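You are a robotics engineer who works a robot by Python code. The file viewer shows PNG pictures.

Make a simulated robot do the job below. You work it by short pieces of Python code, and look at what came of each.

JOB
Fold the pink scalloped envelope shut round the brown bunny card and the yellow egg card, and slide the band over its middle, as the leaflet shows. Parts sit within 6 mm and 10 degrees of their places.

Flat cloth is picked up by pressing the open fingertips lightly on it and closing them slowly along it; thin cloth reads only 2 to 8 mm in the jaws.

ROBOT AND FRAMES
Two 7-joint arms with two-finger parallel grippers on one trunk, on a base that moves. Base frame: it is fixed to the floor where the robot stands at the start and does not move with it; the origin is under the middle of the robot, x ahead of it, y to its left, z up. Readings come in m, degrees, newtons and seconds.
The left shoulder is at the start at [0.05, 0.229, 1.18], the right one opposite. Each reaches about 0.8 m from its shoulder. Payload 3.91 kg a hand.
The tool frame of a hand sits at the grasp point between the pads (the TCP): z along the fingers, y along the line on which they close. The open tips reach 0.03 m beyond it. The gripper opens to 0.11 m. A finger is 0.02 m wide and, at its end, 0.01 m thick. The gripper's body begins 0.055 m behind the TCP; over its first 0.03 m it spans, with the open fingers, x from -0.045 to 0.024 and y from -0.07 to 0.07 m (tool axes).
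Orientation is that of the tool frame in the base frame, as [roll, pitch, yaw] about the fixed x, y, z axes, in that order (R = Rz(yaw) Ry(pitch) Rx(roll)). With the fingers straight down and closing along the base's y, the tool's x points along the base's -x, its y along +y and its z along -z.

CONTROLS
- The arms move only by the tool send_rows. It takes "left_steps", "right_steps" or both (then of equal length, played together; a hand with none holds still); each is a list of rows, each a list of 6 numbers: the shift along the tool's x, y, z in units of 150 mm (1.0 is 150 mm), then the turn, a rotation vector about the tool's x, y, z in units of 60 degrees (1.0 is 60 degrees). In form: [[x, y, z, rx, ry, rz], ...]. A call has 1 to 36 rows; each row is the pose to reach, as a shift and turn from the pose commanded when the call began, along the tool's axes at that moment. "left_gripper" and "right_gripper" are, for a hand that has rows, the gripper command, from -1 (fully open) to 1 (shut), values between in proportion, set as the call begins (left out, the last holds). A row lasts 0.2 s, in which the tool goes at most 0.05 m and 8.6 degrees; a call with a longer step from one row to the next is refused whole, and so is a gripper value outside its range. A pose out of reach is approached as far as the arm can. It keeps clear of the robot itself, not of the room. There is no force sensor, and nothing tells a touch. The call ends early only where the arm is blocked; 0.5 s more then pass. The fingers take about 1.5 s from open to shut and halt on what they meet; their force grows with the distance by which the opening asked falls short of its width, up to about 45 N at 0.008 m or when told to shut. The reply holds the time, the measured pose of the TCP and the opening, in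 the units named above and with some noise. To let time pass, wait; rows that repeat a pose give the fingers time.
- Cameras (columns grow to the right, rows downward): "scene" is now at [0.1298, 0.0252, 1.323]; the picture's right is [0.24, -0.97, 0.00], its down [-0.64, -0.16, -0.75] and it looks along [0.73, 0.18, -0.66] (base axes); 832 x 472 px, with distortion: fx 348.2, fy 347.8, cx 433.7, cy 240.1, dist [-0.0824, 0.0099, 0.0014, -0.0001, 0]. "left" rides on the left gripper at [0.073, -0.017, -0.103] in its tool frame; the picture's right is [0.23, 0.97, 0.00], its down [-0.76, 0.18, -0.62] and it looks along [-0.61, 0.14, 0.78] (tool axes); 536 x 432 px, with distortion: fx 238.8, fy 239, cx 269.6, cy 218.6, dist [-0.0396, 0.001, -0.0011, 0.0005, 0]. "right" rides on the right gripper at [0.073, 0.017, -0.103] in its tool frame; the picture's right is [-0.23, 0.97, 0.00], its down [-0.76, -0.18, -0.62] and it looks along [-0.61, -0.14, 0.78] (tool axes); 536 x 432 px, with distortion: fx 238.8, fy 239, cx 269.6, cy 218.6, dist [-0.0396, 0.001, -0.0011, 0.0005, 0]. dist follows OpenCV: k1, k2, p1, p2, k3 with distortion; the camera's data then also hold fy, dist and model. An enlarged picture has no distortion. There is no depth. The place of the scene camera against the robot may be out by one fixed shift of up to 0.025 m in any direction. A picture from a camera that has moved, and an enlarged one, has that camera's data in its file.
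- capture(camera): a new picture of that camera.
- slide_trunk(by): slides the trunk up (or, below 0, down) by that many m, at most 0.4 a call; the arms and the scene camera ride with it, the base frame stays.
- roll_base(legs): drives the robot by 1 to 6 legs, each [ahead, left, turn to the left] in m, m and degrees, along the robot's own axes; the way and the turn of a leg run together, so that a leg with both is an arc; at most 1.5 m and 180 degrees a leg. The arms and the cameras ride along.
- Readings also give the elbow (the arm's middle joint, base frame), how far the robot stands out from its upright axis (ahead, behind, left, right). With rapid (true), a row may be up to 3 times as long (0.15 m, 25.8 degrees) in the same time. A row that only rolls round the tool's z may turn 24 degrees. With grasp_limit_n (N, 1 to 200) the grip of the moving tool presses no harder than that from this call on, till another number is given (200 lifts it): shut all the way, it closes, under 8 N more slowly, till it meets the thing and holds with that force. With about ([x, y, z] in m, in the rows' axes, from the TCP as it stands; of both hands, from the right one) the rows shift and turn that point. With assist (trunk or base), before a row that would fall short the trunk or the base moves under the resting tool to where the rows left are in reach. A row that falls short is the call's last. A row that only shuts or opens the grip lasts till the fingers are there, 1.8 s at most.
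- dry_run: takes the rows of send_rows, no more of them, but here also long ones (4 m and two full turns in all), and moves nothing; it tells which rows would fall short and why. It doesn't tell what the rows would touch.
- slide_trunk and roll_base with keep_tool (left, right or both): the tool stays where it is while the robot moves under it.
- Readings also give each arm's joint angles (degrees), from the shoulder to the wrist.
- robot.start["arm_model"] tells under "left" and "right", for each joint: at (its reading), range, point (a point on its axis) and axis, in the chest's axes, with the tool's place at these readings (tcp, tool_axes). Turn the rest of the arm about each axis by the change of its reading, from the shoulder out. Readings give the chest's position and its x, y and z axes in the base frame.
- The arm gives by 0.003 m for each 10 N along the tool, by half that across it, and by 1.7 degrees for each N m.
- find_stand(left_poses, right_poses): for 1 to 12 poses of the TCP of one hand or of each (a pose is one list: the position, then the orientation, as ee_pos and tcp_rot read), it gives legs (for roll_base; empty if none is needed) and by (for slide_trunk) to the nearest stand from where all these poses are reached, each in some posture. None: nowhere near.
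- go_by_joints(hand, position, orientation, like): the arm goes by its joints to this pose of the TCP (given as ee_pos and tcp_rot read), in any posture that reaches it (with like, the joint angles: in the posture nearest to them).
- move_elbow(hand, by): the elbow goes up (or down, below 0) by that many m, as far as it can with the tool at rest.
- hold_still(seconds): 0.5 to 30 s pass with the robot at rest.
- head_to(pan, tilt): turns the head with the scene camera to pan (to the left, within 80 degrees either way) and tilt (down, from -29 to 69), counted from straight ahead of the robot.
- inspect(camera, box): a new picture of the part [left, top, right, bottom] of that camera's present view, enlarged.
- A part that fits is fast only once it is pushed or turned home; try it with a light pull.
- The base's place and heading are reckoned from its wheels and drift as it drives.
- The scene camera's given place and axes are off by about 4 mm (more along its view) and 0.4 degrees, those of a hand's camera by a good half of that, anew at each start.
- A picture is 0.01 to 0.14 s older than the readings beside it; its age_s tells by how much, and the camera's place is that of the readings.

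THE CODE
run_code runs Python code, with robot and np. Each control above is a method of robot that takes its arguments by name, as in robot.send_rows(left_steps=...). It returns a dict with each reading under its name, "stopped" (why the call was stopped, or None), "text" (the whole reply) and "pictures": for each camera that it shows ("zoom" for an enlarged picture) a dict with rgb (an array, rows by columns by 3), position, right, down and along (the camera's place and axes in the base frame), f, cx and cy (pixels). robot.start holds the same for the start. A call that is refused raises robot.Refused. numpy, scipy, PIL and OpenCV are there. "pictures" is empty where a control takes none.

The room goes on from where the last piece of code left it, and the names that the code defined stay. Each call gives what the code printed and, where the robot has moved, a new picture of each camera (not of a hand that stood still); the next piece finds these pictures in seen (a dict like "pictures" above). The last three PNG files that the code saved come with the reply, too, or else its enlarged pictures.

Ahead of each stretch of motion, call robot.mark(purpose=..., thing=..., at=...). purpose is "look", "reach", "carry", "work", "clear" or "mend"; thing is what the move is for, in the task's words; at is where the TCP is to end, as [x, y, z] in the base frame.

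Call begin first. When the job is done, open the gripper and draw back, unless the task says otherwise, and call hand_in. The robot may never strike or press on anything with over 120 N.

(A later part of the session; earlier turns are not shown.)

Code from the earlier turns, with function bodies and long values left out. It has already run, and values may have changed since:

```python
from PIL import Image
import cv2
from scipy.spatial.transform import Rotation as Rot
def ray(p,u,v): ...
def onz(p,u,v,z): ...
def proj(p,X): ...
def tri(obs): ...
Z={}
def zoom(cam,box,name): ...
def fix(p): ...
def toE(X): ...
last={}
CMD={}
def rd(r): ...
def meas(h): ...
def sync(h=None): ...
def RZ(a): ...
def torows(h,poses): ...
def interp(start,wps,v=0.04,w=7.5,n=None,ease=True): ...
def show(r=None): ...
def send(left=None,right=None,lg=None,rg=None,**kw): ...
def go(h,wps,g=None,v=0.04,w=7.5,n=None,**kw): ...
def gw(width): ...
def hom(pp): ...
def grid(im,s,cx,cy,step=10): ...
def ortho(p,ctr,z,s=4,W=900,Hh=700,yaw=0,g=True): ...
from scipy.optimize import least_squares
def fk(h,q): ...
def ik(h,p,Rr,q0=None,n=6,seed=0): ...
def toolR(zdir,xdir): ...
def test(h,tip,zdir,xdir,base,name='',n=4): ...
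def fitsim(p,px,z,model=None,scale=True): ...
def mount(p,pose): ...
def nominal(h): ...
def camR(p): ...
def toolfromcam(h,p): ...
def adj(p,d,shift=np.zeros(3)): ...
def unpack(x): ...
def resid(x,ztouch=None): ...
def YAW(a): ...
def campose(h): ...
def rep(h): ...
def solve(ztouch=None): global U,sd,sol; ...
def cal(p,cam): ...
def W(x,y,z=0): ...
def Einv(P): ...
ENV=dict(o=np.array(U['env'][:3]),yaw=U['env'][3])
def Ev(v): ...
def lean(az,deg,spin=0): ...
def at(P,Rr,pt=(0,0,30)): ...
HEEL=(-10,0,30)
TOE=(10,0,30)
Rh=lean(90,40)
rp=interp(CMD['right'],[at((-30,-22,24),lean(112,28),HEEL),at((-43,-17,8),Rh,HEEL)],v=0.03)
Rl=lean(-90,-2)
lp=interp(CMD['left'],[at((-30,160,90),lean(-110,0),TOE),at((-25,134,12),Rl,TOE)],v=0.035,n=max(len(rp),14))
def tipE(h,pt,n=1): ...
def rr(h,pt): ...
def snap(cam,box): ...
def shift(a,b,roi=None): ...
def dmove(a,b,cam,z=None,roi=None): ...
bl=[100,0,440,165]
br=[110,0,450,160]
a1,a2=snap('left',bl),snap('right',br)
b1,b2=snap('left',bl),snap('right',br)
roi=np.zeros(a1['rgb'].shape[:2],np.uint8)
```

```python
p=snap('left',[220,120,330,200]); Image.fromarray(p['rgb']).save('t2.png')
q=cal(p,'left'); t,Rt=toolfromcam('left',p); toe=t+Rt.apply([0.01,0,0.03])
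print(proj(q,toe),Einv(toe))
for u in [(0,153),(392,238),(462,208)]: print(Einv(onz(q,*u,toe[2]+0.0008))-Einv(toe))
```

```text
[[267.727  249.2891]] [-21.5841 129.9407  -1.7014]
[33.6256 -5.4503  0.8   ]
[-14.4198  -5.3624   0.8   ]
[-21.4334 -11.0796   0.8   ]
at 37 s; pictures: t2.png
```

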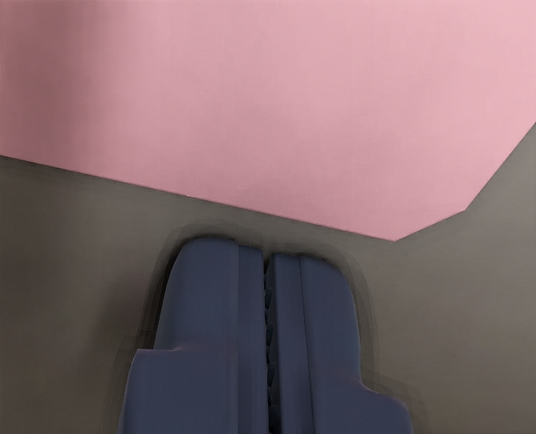

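```python
robot.mark(purpose='work',thing='left side flap of the envelope',at=list(at((-22,60,14),lean(-90,40),TOE)[0]))
a2=snap('right',br)
send(left=[at((-22,129,-2.3),Rl,TOE),at((-22,127,-2.3),Rl,TOE),at((-22,125,-2.3),Rl,TOE),at((-22,123.3,-2.3),Rl,TOE)])
rr('left',TOE)
print(dmove(a2,snap('right',br),'right',roi=roi))
zoom('left',[220,120,330,200],'t2'); zoom('scene',[190,265,290,345],'t1')
```

```text
left tip read [-22.3 125.8  -1.9] cam [-22.  125.6  -3. ] cmd [-22.  123.3  -2.3] roterr(E) [0.2  0.   0.14] w 0.0002 [-55.1, 137.6, 21.1, 112.4, -79.0, 44.0, -40.7]
(array([-0.01, -0.03, -0.1 ,  0.01,  0.  , -0.01]), 40, 0.05)
at 38 s; pictures: scene, left, t2.png, t1.png
```

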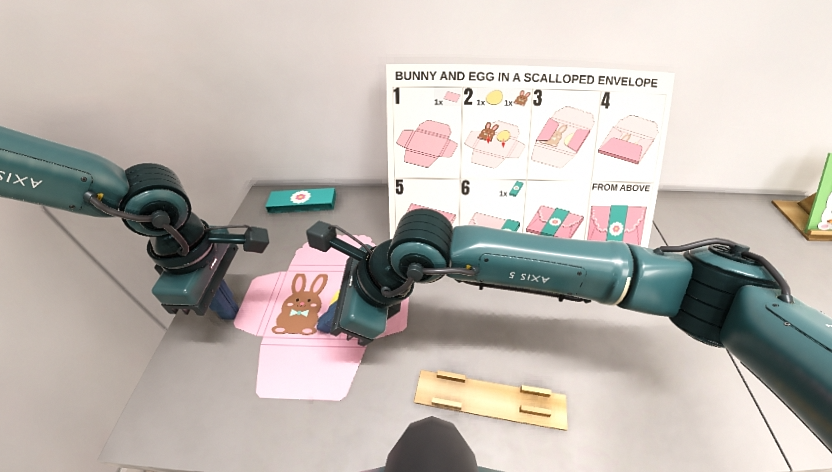

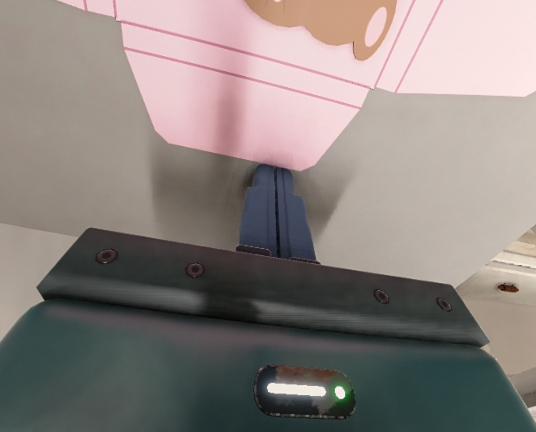

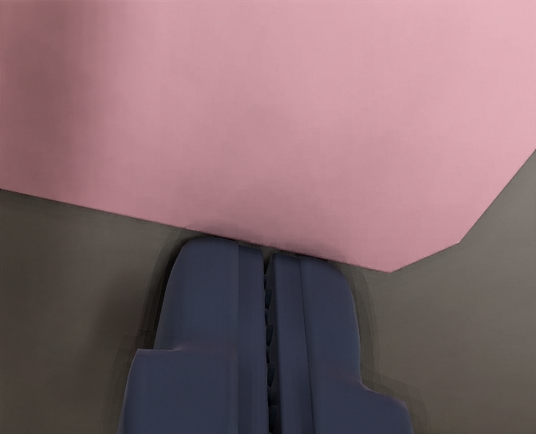

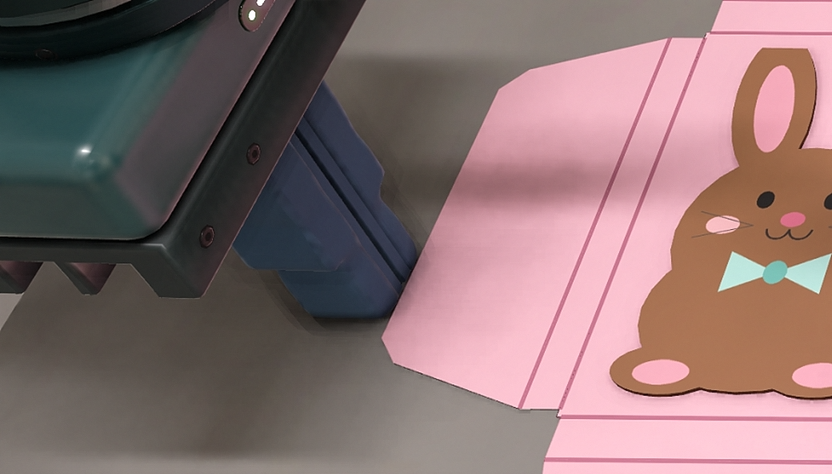

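```python
def arcL(phi,r=39.9,lean_=-2): 
    a=np.radians(phi); return at((-22,83.4+r*np.cos(a),-1.7+r*np.sin(a)),lean(-90,lean_),TOE)
send(left=[arcL(2),arcL(5),arcL(9),arcL(14),arcL(18)])
rr('left',TOE)
zoom('left',[200,100,350,220],'t2'); zoom('scene',[190,255,290,345],'t1')
```

```text
left tip read [-22.6 123.9  11. ] cam [-23.3 122.9  10.6] cmd [-22.  121.3  10.6] roterr(E) [ 0.1   0.1  -0.05] w 0.0002 [-52.8, 137.1, 21.2, 113.5, -77.8, 45.5, -41.2]
at 39 s; pictures: scene, left, t2.png, t1.png
```

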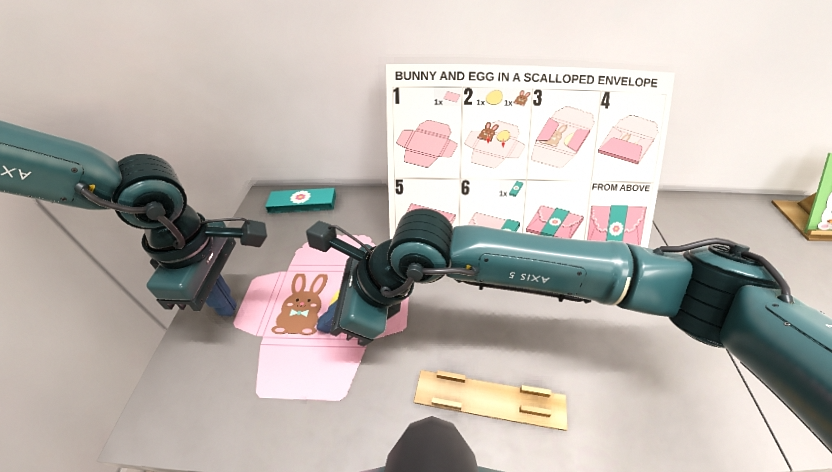

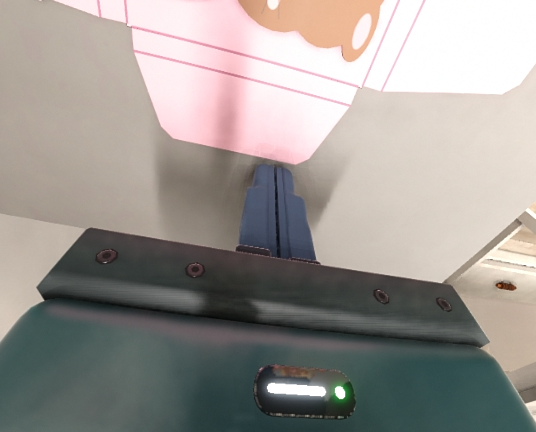

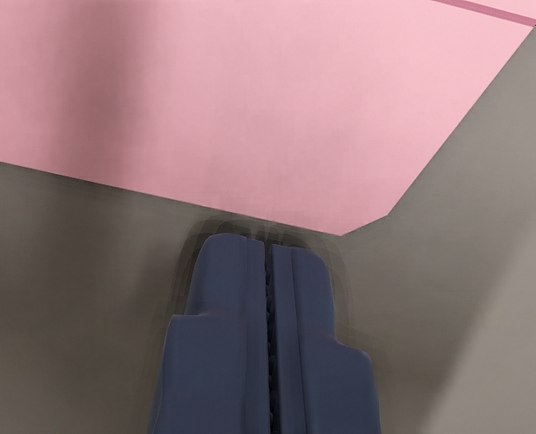

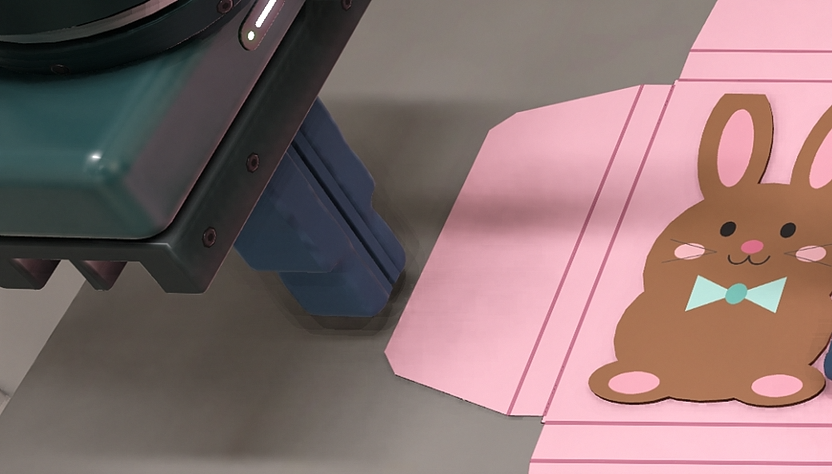

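```python
robot.mark(purpose='mend',thing='left side flap of the envelope',at=list(at((-22,120.8,-2.3),Rl,TOE)[0]))
a2=snap('right',br)
send(left=[at((-22,126,6),Rl,TOE),at((-22,127,0),Rl,TOE),at((-22,126,-2.5),Rl,TOE),at((-22,124,-2.5),Rl,TOE),at((-22,122,-2.5),Rl,TOE),at((-22,120.8,-2.5),Rl,TOE)])
rr('left',TOE)
print(dmove(a2,snap('right',br),'right',roi=roi))
zoom('left',[240,140,310,190],'t2'); zoom('scene',[190,265,290,345],'t1')
```

```text
left tip read [-22.1 124.3  -1.8] cam [-20.8 123.8  -1. ] cmd [-22.  120.8  -2.5] roterr(E) [ 0.4  -0.   -0.06] w 0.0002 [-55.0, 138.0, 21.1, 112.6, -79.2, 43.9, -40.1]
(array([ 0.1 , -0.01, -0.11,  0.03,  0.01,  0.18]), 40, 0.09)
at 41 s; pictures: scene, left, t2.png, t1.png
```

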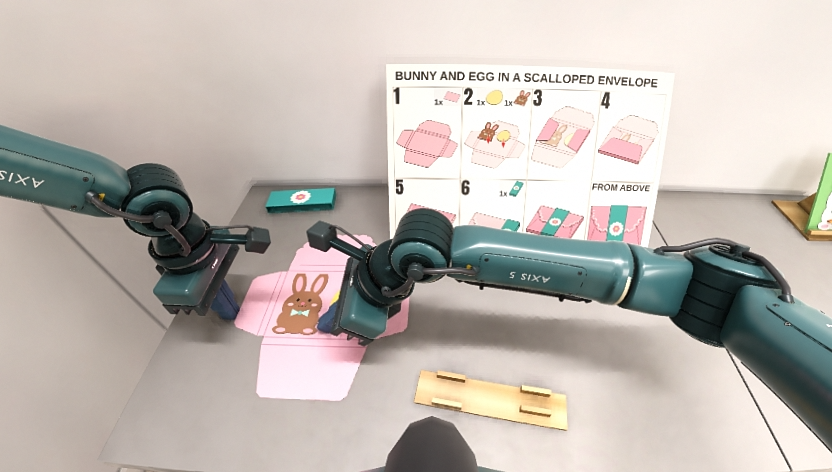

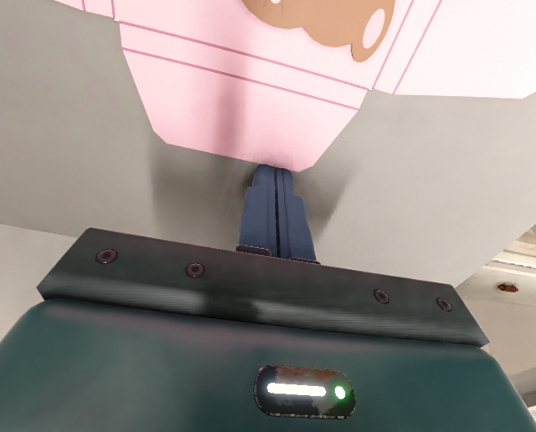

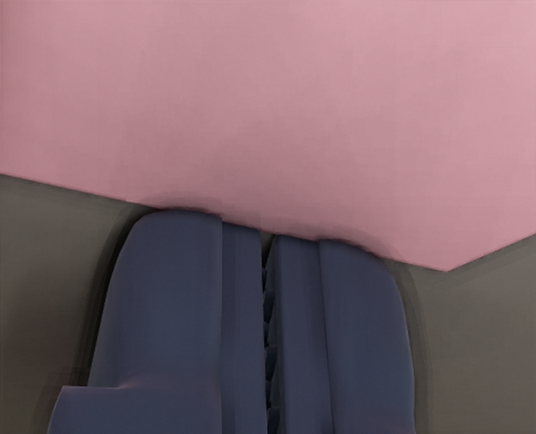

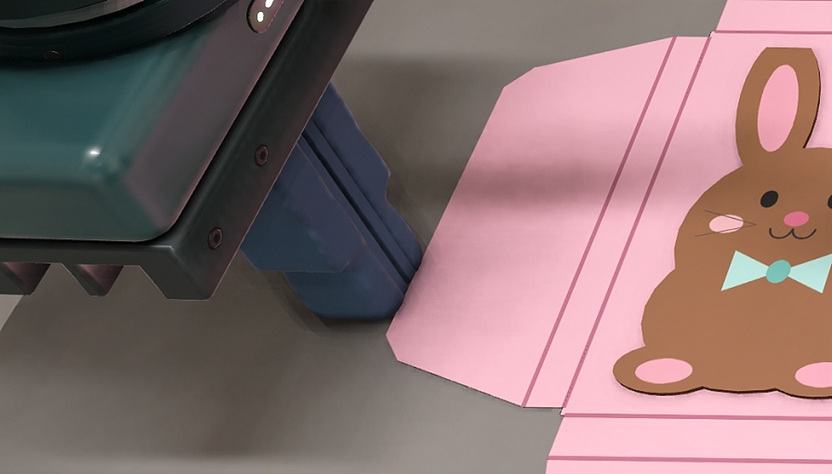

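```python
def arcL(phi,lean_=-2,off=3.7): 
    a=np.radians(phi); return at((-22,83.4+41.1*np.cos(a)-off,-1.7+41.1*np.sin(a)),lean(-90,lean_),TOE)
send(left=[arcL(1),arcL(4),arcL(9),arcL(14),arcL(18)])
rr('left',TOE)
zoom('left',[200,100,350,220],'t2'); zoom('scene',[190,255,290,345],'t1')
```

```text
left tip read [-23.3 120.7  10.4] cam [-22.6 120.   10.4] cmd [-22.  118.8  11. ] roterr(E) [0.1  0.   0.04] w 0.0002 [-52.9, 137.5, 21.4, 113.7, -77.8, 45.3, -40.7]
at 42 s; pictures: scene, left, t2.png, t1.png
```

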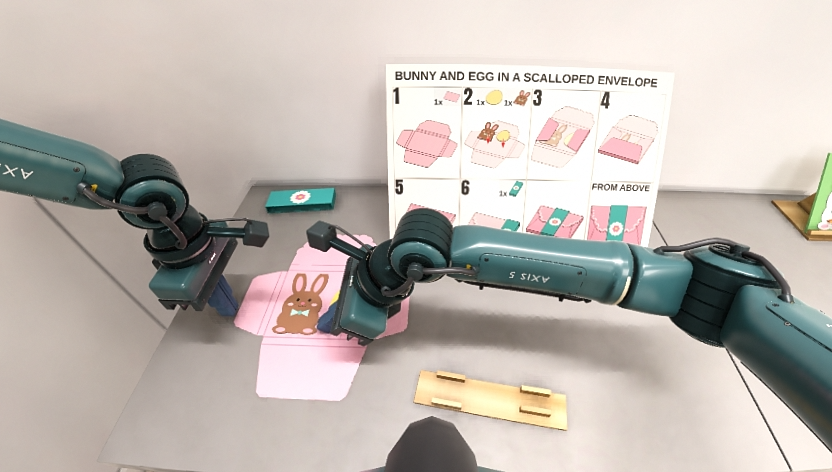

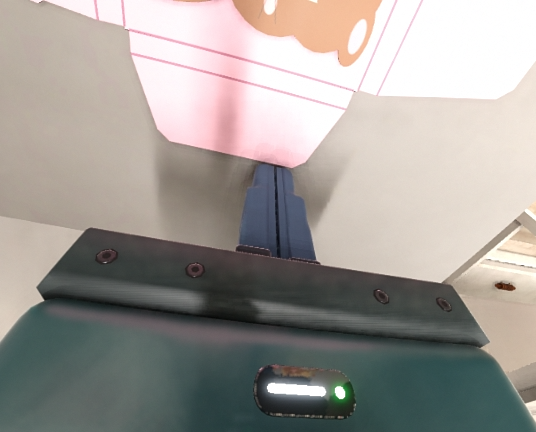

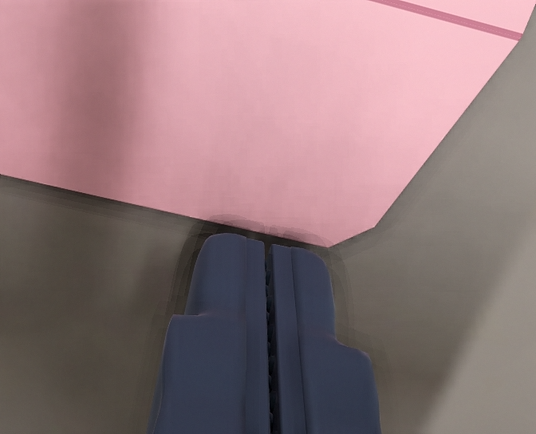

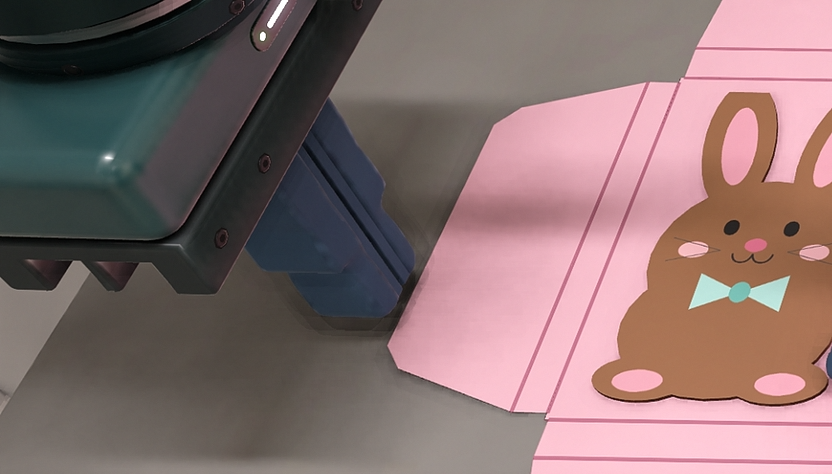

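```python
robot.mark(purpose='mend',thing='left side flap of the envelope',at=list(at((-26,120.8,-7),Rl,TOE)[0]))
send(left=[at((-24,125,7),Rl,TOE),at((-26,126.5,0),Rl,TOE),at((-26,125.5,-2.5),Rl,TOE),at((-26,123,-2.5),Rl,TOE),at((-26,120.8,-2.5),Rl,TOE)])
rr('left',TOE)
a1=snap('left',bl); pa=snap('left',[240,140,310,190])
send(left=[at((-26,120.8,-5),Rl,TOE),at((-26,120.8,-8),Rl,TOE)])
rr('left',TOE)
print(dmove(a1,snap('left',bl),'left',roi=roi))
pb=snap('left',[240,140,310,190]); Image.fromarray(np.hstack([pa['rgb'],pb['rgb']])).save('a1.png'); zoom('scene',[205,290,265,335],'t1')
```

```text
left tip read [-26.2 125.6  -1.8] cam [-25.2 124.4  -1.7] cmd [-26.  120.8  -2.5] roterr(E) [0.6  0.1  0.25] w 0.0002 [-54.6, 137.9, 20.5, 113.5, -79.8, 43.8, -39.3]
left tip read [-26.2 125.4  -1.8] cam [-25.1 124.3  -1.7] cmd [-26.  120.8  -8. ] roterr(E) [0.7  0.1  0.05] w 0.0002 [-54.8, 138.0, 20.6, 113.3, -79.8, 43.8, -39.4]
(array([ 0.58, -0.96, -0.34,  0.22,  0.19,  0.02]), 29, 0.53)
at 44 s; pictures: scene, left, a1.png, t1.png
```

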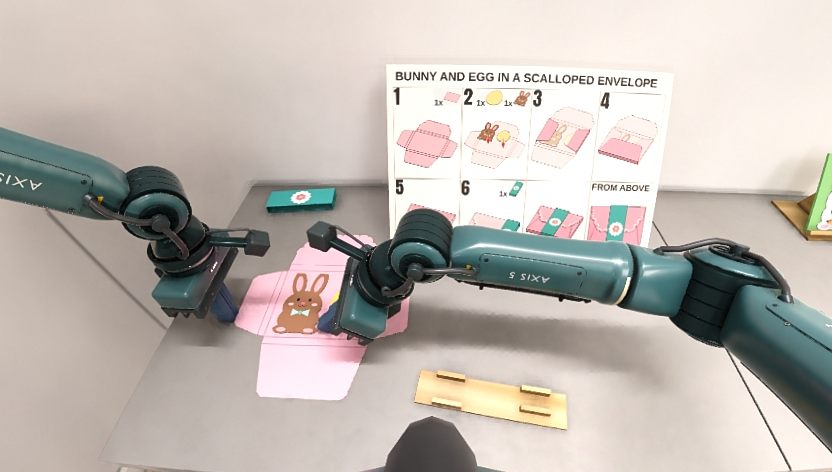

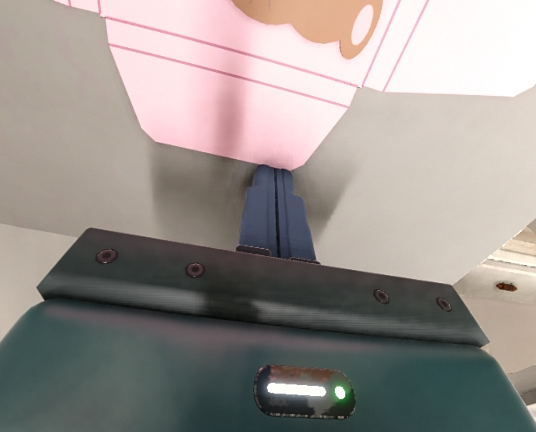

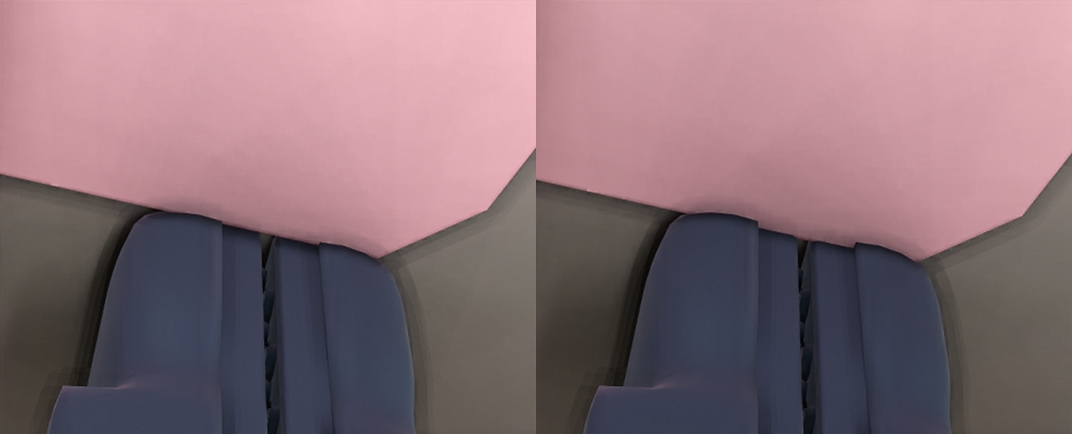

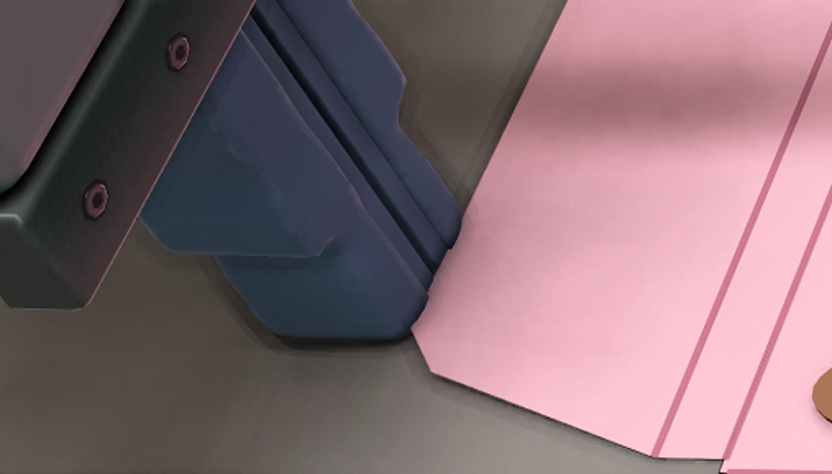

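```python
robot.mark(purpose='work',thing='left side flap of the envelope',at=list(at((-26,117,14),Rl,TOE)[0]))
def arcL(phi,lean_=-2,off=3.7,x=-26): 
    a=np.radians(phi); return at((x,83.4+41.1*np.cos(a)-off,-1.7+41.1*np.sin(a)),lean(-90,lean_),TOE)
send(left=[arcL(4)])
rr('left',TOE)
pb=snap('left',[240,140,310,190]); Image.fromarray(pb['rgb']).save('a1.png'); zoom('scene',[205,290,265,335],'t1'); zoom('right',[200,0,420,110],'t3')
```

```text
left tip read [-27.4 123.7   0.5] cam [-25.6 122.9   0.4] cmd [-26.  120.7   1.2] roterr(E) [0.5  0.   0.04] w 0.0002 [-54.7, 137.0, 21.5, 113.8, -80.5, 44.8, -39.0]
at 45 s; pictures: scene, a1.png, t1.png, t3.png
```

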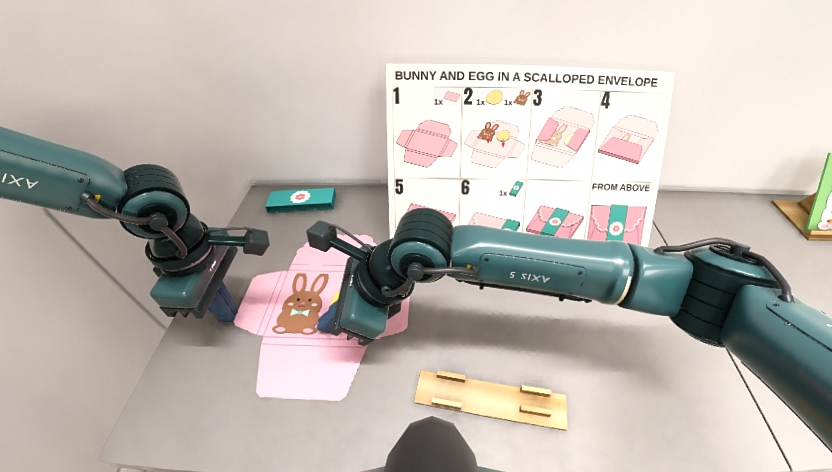

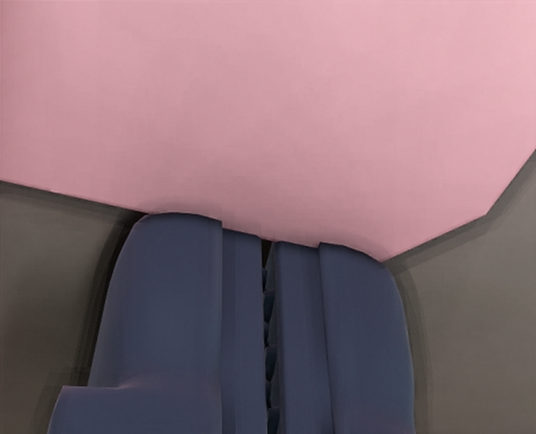

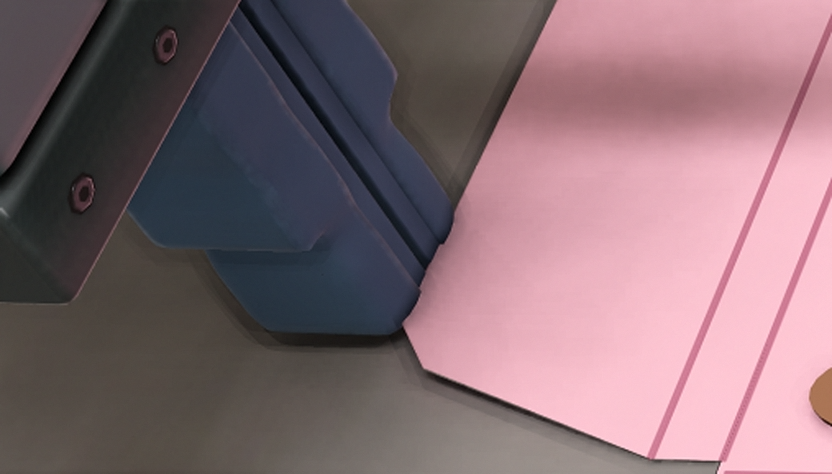

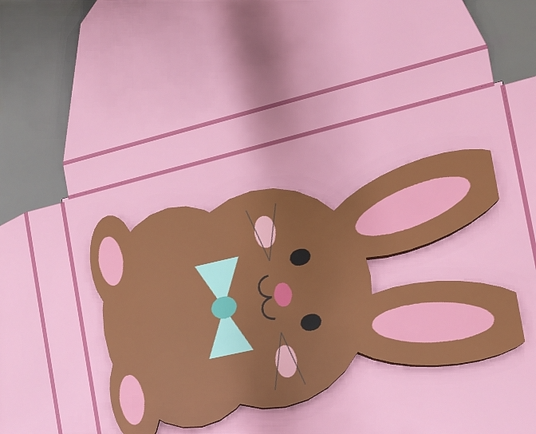

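```python
send(left=[arcL(8,0,4.0),arcL(14,4,4.2),arcL(21,9,4.4),arcL(27,14,4.6)])
rr('left',TOE)
zoom('left',[200,100,350,220],'t2'); zoom('scene',[190,255,290,345],'t1'); zoom('right',[200,0,420,110],'t3')
```

```text
left tip read [-26.5 117.5  17. ] cam [-27.1 116.   16.4] cmd [-26.  115.4  17. ] roterr(E) [ 0.   -0.1   0.07] w 0.0002 [-54.5, 122.1, 25.7, 111.0, -67.7, 45.4, -60.0]
at 46 s; pictures: scene, left, t2.png, t1.png, t3.png
```

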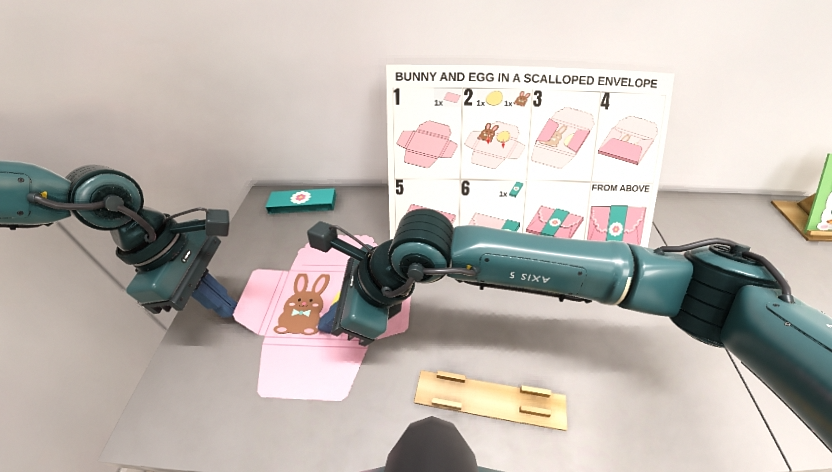

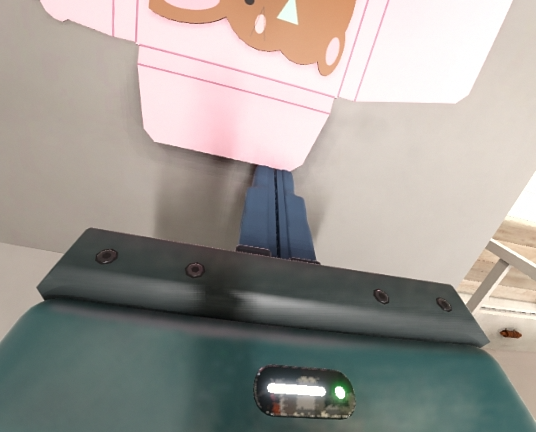

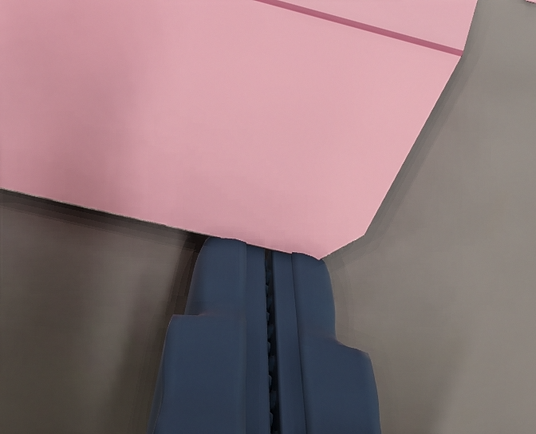

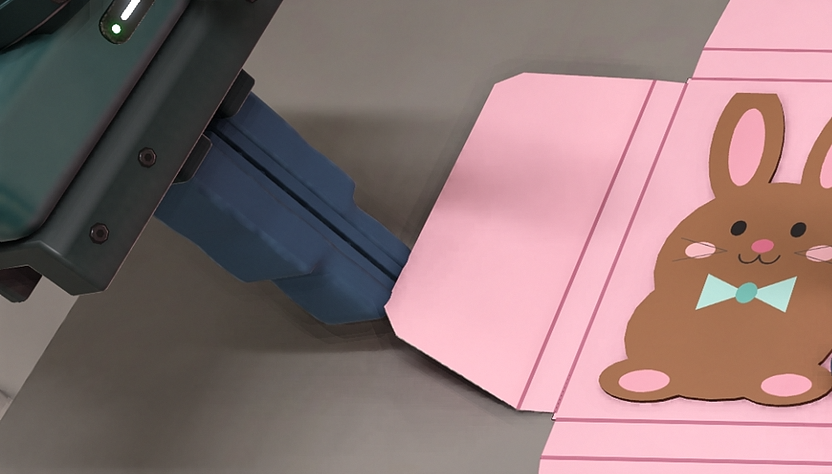

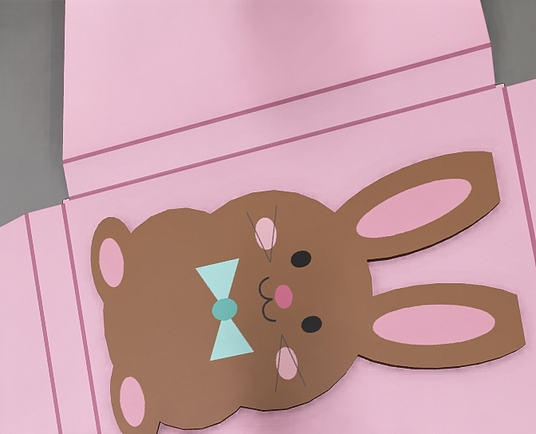

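```python
def Lp(y,z,l,x=-22): return at((x,y,z),lean(-90,l),TOE)
go('left',[Lp(106,19,18,-24),Lp(82,20,22)],v=0.007,w=3)
rr('left',TOE)
zoom('left',[120,20,420,220],'t2'); zoom('scene',[200,245,330,345],'t1')
```

```text
left tip read [-21.   84.8  20.1] cam [-21.8  83.1  18.9] cmd [-22.  82.  20.] roterr(E) [0.2  0.19 0.07] w 0.0002 [-58.0, 123.0, 28.1, 109.7, -57.9, 41.3, -67.1]
at 47 s; pictures: scene, left, t2.png, t1.png
```

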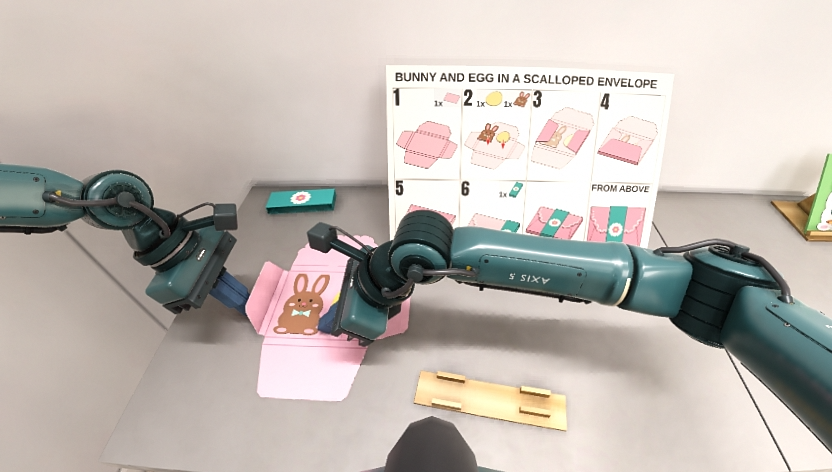

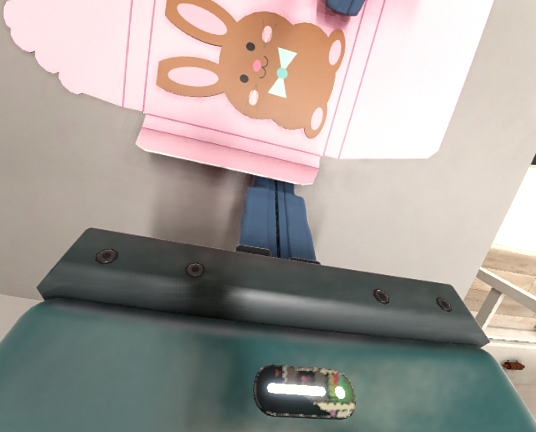

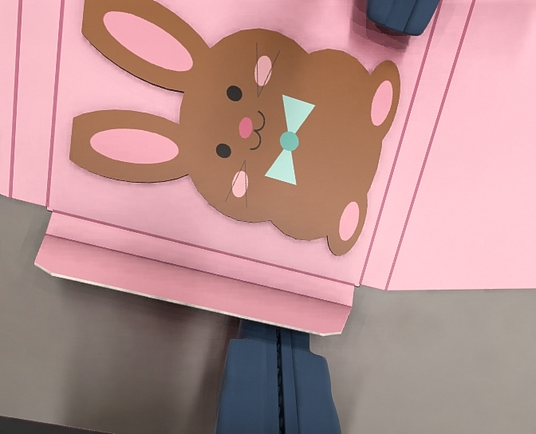

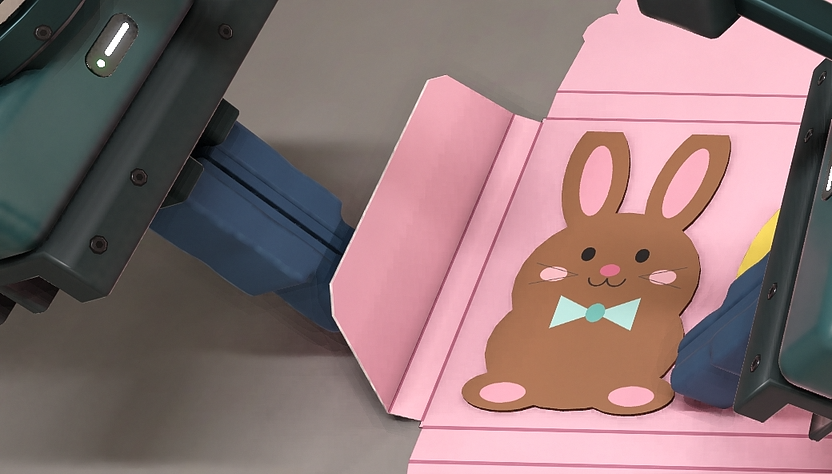

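```python
def onplane(p,u,v,axis,val):
    o,d=ray(p,u,v); n=Ev([1,0,0] if axis==0 else [0,1,0]); s=(val/1000-(o-ENV['o'])@n)/(d@n); return Einv(o+s*d)
p=cal(Z['t1'],'scene')
A=Einv(onz(p,420,427,ENV['o'][2])); B=Einv(onz(p,543,118.5,ENV['o'][2])); print(A,B)
for n,uv,x in [('innerN',(420,422),A[0]+1.5),('outerN',(391,413),A[0]+1.5),('tipN',(330,285),A[0]+19.8),('innerF',(542,122),B[0]-1.5),('outerF',(514,114),B[0]-1.5),('tipF',(429,80),B[0]-19.8)]: print(n,onplane(p,*uv,0,x))
```

```text
[-58.3613  72.5338   0.    ] [61.16   71.3291  0.    ]
innerN [-56.8613  72.9693   0.2794]
outerN [-56.8613  79.7978   5.6679]
tipN [-38.5613  88.986   46.9179]
innerF [59.66   71.2642 -0.1092]
outerF [59.66   79.8531  4.2703]
tipF [41.36   89.2739 44.3732]
at 47 s; pictures: none, as the robot has not moved
```

```python
ps=interp(CMD['left'],[Lp(68,27,26,-18),Lp(53,29,30,-14),Lp(41,28,30,-12),Lp(35,23,30,-12)],v=0.008,w=3)
print(robot.dry_run(left_steps=torows('left',ps))['text'])
send(left=ps)
rr('left',HEEL)
zoom('left',[120,20,420,220],'t2'); zoom('scene',[200,245,330,345],'t1'); zoom('right',[180,0,440,150],'t3')
```

```text
every row is in reach
left tip read [-10.5  54.2  13.1] cam [-10.9  52.5  12.8] cmd [-12.   52.3  13. ] roterr(E) [ 0.1   0.09 -0.01] w 0.0002 [-60.6, 129.2, 27.9, 108.0, -41.0, 34.2, -77.8]
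at 49 s; pictures: scene, left, t2.png, t1.png, t3.png
```

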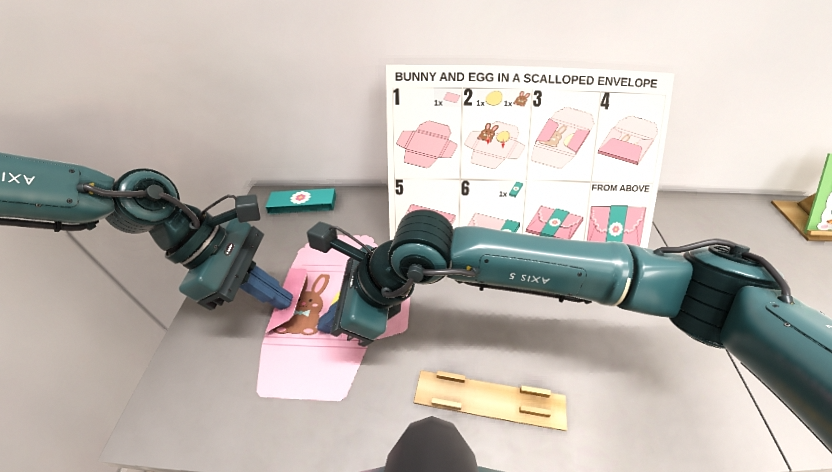

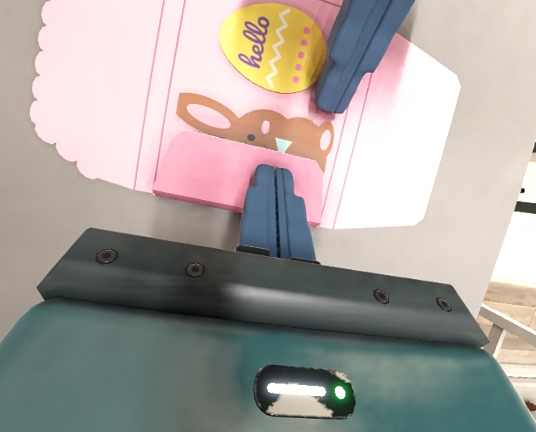

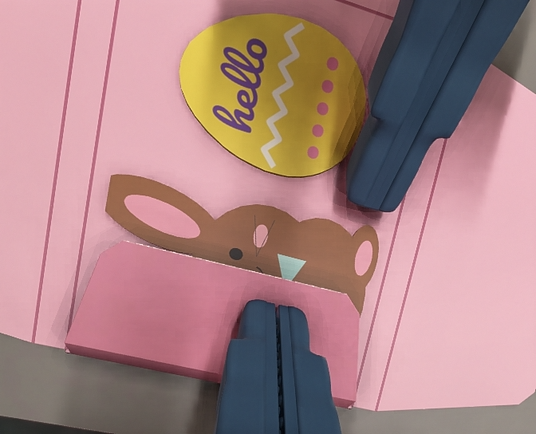

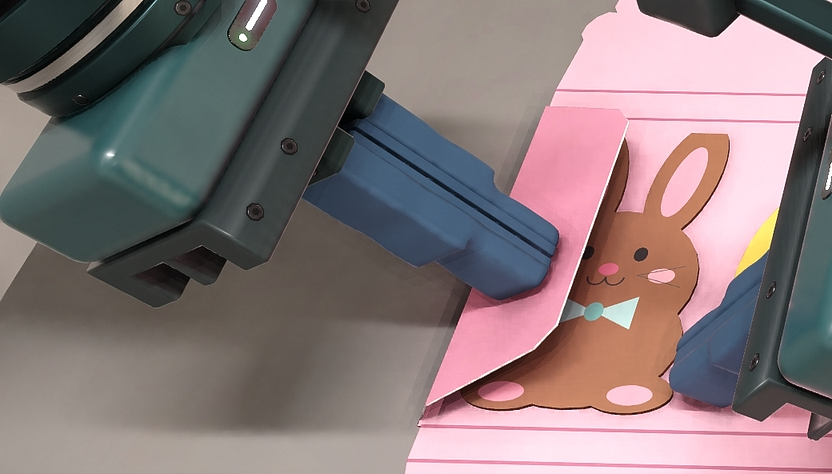

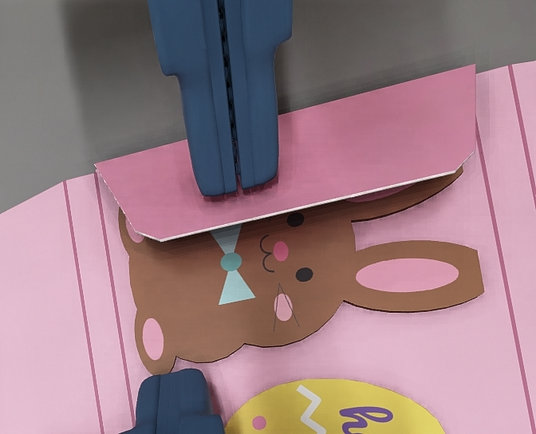

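```python
p=cal(Z['t1'],'scene')
A=Einv(onz(p,418.5,426,ENV['o'][2])); print(A)
for n,uv,x in [('innerN',(419.5,421),A[0]+1.5),('outerN',(426,406),A[0]+1.5),('tipN',(557,326),A[0]+19.8),('outerF',(546,107),A[0]+117),('tipF',(628.5,120),A[0]+98.7)]: print(n,onplane(p,*uv,0,x))
for n,a,b in [('outerN',(426,406),(95,164)),('outerF',(546,107),(475,65)),('tipN',(557,326),(161,240)),('tipF',(628.5,120),(455,171))]:
    X,e=tri([(p,*a),(cal(Z['t3'],'right'),*b)]); print(n,Einv(X),e)
```

```text
[-58.5147  72.7699   0.    ]
innerN [-57.0147  72.9009   0.2827]
outerN [-57.0147  67.6297   9.5331]
tipN [-38.7147  29.1862  25.0881]
outerF [58.4853 66.6517  8.9344]
tipF [40.1853 28.6153 25.0453]
outerN [-54.6235  70.0022   5.0273] [8.769996739744796e-05, 8.769996739733845e-05]
outerF [66.7027 72.2541 -0.6086] [0.00045567094754947755, 0.00045567094754946113]
tipN [-36.0952  31.0731  20.6236] [0.00021468964393676264, 0.0002146896439368498]
tipF [46.1938 32.0197 17.2849] [0.00025901828117280994, 0.0002590182811727439]
at 49 s; pictures: none, as the robot has not moved
```

```python
def Lh(y,z,l,x=-10): return at((x,y,z),lean(-90,l),HEEL)
ps=interp(CMD['left'],[Lh(40,22,36),Lh(25,30,42)],v=0.008,w=3.5)
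print(robot.dry_run(left_steps=torows('left',ps))['text'])
send(left=ps)
rr('left',HEEL)
zoom('left',[120,20,420,260],'t2'); zoom('scene',[200,245,330,345],'t1'); zoom('right',[180,0,440,150],'t3')
```

```text
every row is in reach
left tip read [-10.9  26.8  29.2] cam [-9.9 25.4 30. ] cmd [-10.  25.  30.] roterr(E) [ 0.1  -0.15  0.08] w 0.0002 [-64.4, 124.7, 32.8, 106.8, -27.1, 36.0, -91.8]
at 51 s; pictures: scene, left, t2.png, t1.png, t3.png
```

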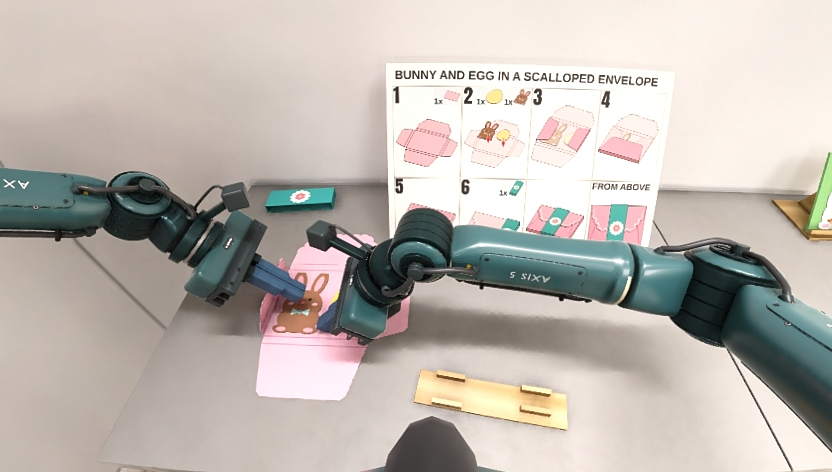

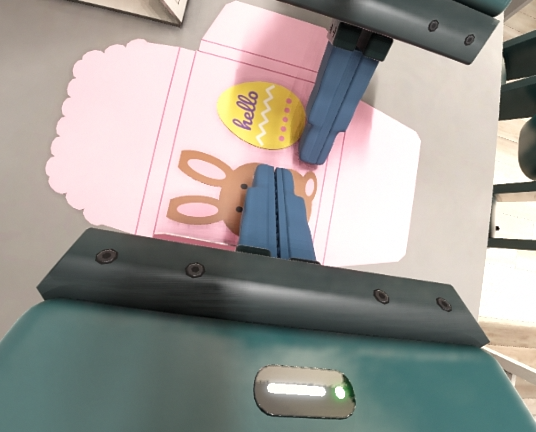

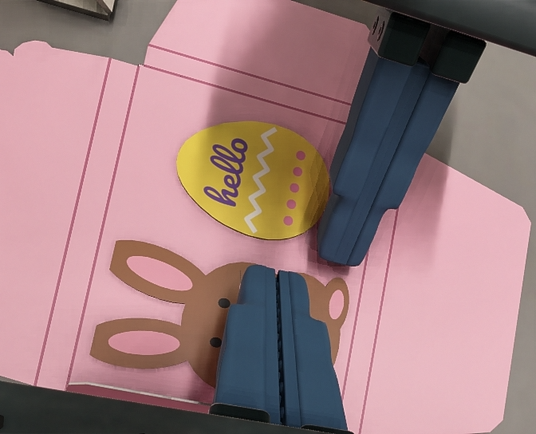

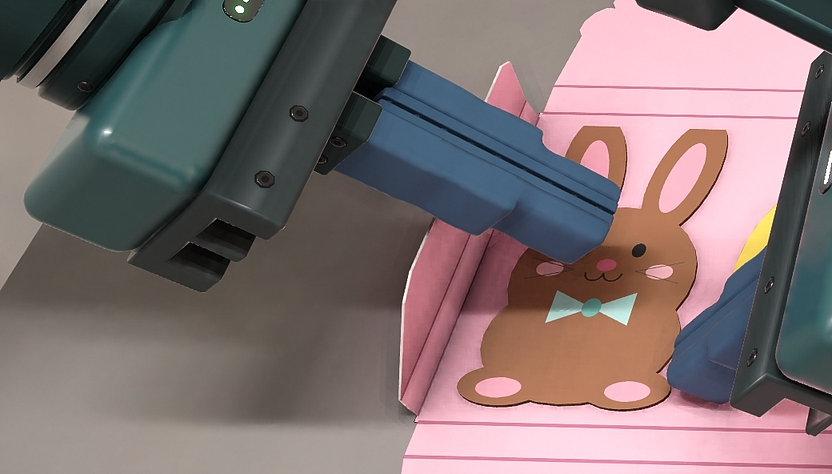

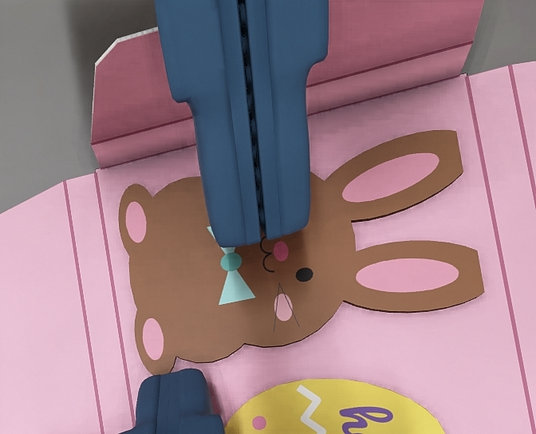

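```python
p=cal(Z['t1'],'scene')
A=Einv(onz(p,416,422,ENV['o'][2])); print(A)
for n,uv,x in [('innerN',(416,416),A[0]+1.5),('outerN',(401,401),A[0]+1.5),('tipN1',(404,297),A[0]+13.3),('tipN',(411,270),A[0]+19.8),('tipF',(502,66),A[0]+98.7)]: print(n,onplane(p,*uv,0,x))
q=cal(Z['t3'],'right')
A=Einv(onz(q,97,174,ENV['o'][2])); print(A)
for n,uv,x in [('innerN',(100,168),A[0]+1.5),('outerN',(93,144),A[0]+1.5),('tipN1',(97,63),A[0]+13.3),('tipN',(118,41),A[0]+19.8)]: print(n,onplane(q,*uv,0,x))
```

```text
[-58.4153  72.6552   0.    ]
innerN [-56.9153  72.8737   0.8871]
outerN [-56.9153  74.0945   9.9226]
tipN1 [-45.1153  63.5066  48.1204]
tipN [-38.6153  62.4252  52.0456]
tipF [40.2847 62.3235 49.7945]
[-55.5733  70.3426   0.    ]
innerN [-54.0733  71.6207   0.6472]
outerN [-54.0733  76.4312   5.5636]
tipN1 [-42.2733  66.4184  42.1705]
tipN [-35.7733  66.2892  46.0591]
at 51 s; pictures: none, as the robot has not moved
```

```python
BX,BY=59.2,73.9
FL_={'L':dict(n=(0,1),b=BY,w=10.8,h=57.7,out=[(35.7,46.0),(41.1,39.4)]),'R':dict(n=(0,-1),b=BY,w=10.8,h=57.7,out=[(35.7,46.0),(41.1,39.4)]),
     'N':dict(n=(-1,0),b=BX,w=11.7,h=73.1,out=[(65.7,57.3),(71.4,50.9)]),'F':dict(n=(1,0),b=BX,w=13.2,h=73.3,out=[(26,72),(70,40)])}
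def fp(f,key,s,th):
    """point of flap f: key i(nner) o(uter) 0/1 (corners); s=+1/-1 side (along +ex for L,R; along +ey for N,F)"""
    F=FL_[f]; n=np.r_[F['n'],0]; t=np.array([1.,0,0]) if f in 'LR' else np.array([0,1.,0]); up=np.array([0,0,1.])
    a,b=np.radians(th[0]),np.radians(th[0]+th[1]); I=n*F['b']; O=I+F['w']*(n*np.cos(a)+up*np.sin(a)); d=n*np.cos(b)+up*np.sin(b)
    if key=='i': return I+t*s*F['h']
    if key=='o': return O+t*s*F['h']
    dd,hh=F['out'][int(key)]; return O+d*dd+t*s*hh
TH={f:[0.,0.] for f in FL_}
def mpt(name,TH):
    if name in('NL','NR','FL','FR'): return np.array([BX*(1 if name[0]=='F' else -1),BY*(1 if name[1]=='L' else -1),0])
    return fp(name[0],name[1],1 if name[2]=='+' else -1,TH[name[0]])
def fitenv(views,flaps='',update=False,fixz=True):
    nv=len(views)
    def un(x):
        T={k:list(v) for k,v in TH.items()}
        for i,f in enumerate(flaps): T[f]=list(x[3+3*nv+2*i:5+3*nv+2*i])
        return T
    def f(x):
        T=un(x); out=[]
        for j,(p,cam,px) in enumerate(views):
            q=cal(p,cam); q['position']=q['position']+x[3+3*j:6+3*j]/1000
            X=np.array([W(*(RZ(x[2]).apply(mpt(k,T))+[x[0],x[1],0])) for k in px]); dist=np.linalg.norm(X-q['position'],axis=1)[:,None]
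            out.append(((proj(q,X)-np.array(list(px.values())))*dist/q['f']/0.0004).ravel()); out.append(x[3+3*j:6+3*j]/1.2)
        return np.concatenate(out)
    x0=np.r_[np.zeros(3+3*nv),[a for k in flaps for a in TH[k]]]
    s=least_squares(f,x0); T=un(s.x); cov=np.sqrt(np.diag(np.linalg.pinv(s.jac.T@s.jac)))
    print('shift',np.round(s.x[:3],2),'cams',np.round(s.x[3:3+3*nv],1),'rms',round(float(np.sqrt(np.mean(s.fun**2))),2),{k:np.round(T[k],1) for k in flaps},'sd',np.round(cov[3+3*nv:],1))
    if update:
        ENV['o']=W(s.x[0],s.x[1],0); ENV['yaw']+=s.x[2]; TH.update(T)
    return s.x
TH['L']=[80,25]
fitenv([(Z['t1'],'scene',{'NL':(416,422),'FL':(540,114),'No+':(407,456),'Li-':(416,416),'Lo-':(401,401),'L0-':(404,297),'L1-':(411,270),'L1+':(502,66),'L0+':(510,62)}),
        (Z['t3'],'right',{'NL':(97,174),'FL':(468,74),'No+':(64,180),'Fo+':(511,64),'Lo-':(93,144),'L0-':(97,63),'L1-':(118,41),'Lo+':(472,42)})],'L')
```

```text
shift [ 2.13 -2.3  -0.56] cams [ 1.4 -0.6  0.7 -1.4  0.6 -0.1] rms 1.62 {'L': array([84.6, 20.1])} sd [1.2 1.4]
at 51 s; pictures: none, as the robot has not moved
```

```python
robot.mark(purpose='work',thing='left side flap of the envelope',at=list(Lh(34,10,30)[0]))
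ps=interp(CMD['left'],[Lh(38,41,50,-16),Lh(54,49.8,58,-22)],v=0.012,w=5)
print(robot.dry_run(left_steps=torows('left',ps))['text'])
```

```text
every row is in reach
at 51 s; pictures: scene
```

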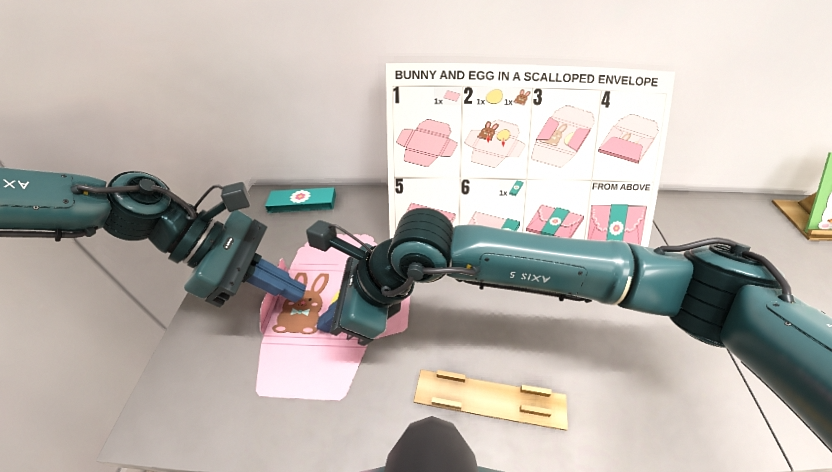

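```python
send(left=ps)
rr('left',HEEL); print(last['left_elbow'])
zoom('left',[120,20,420,260],'t2'); zoom('scene',[200,245,330,345],'t1'); zoom('right',[180,0,440,150],'t3')
```

```text
left tip read [-22.6  55.   49.2] cam [-23.   53.4  50.7] cmd [-22.   54.   49.8] roterr(E) [ 0.1  -0.05  0.23] w 0.0002 [-67.0, 115.5, 31.8, 101.3, -8.6, 48.7, -114.7]
[0.2949, 0.5391, 1.2198]
at 52 s; pictures: scene, left, t2.png, t1.png, t3.png
```

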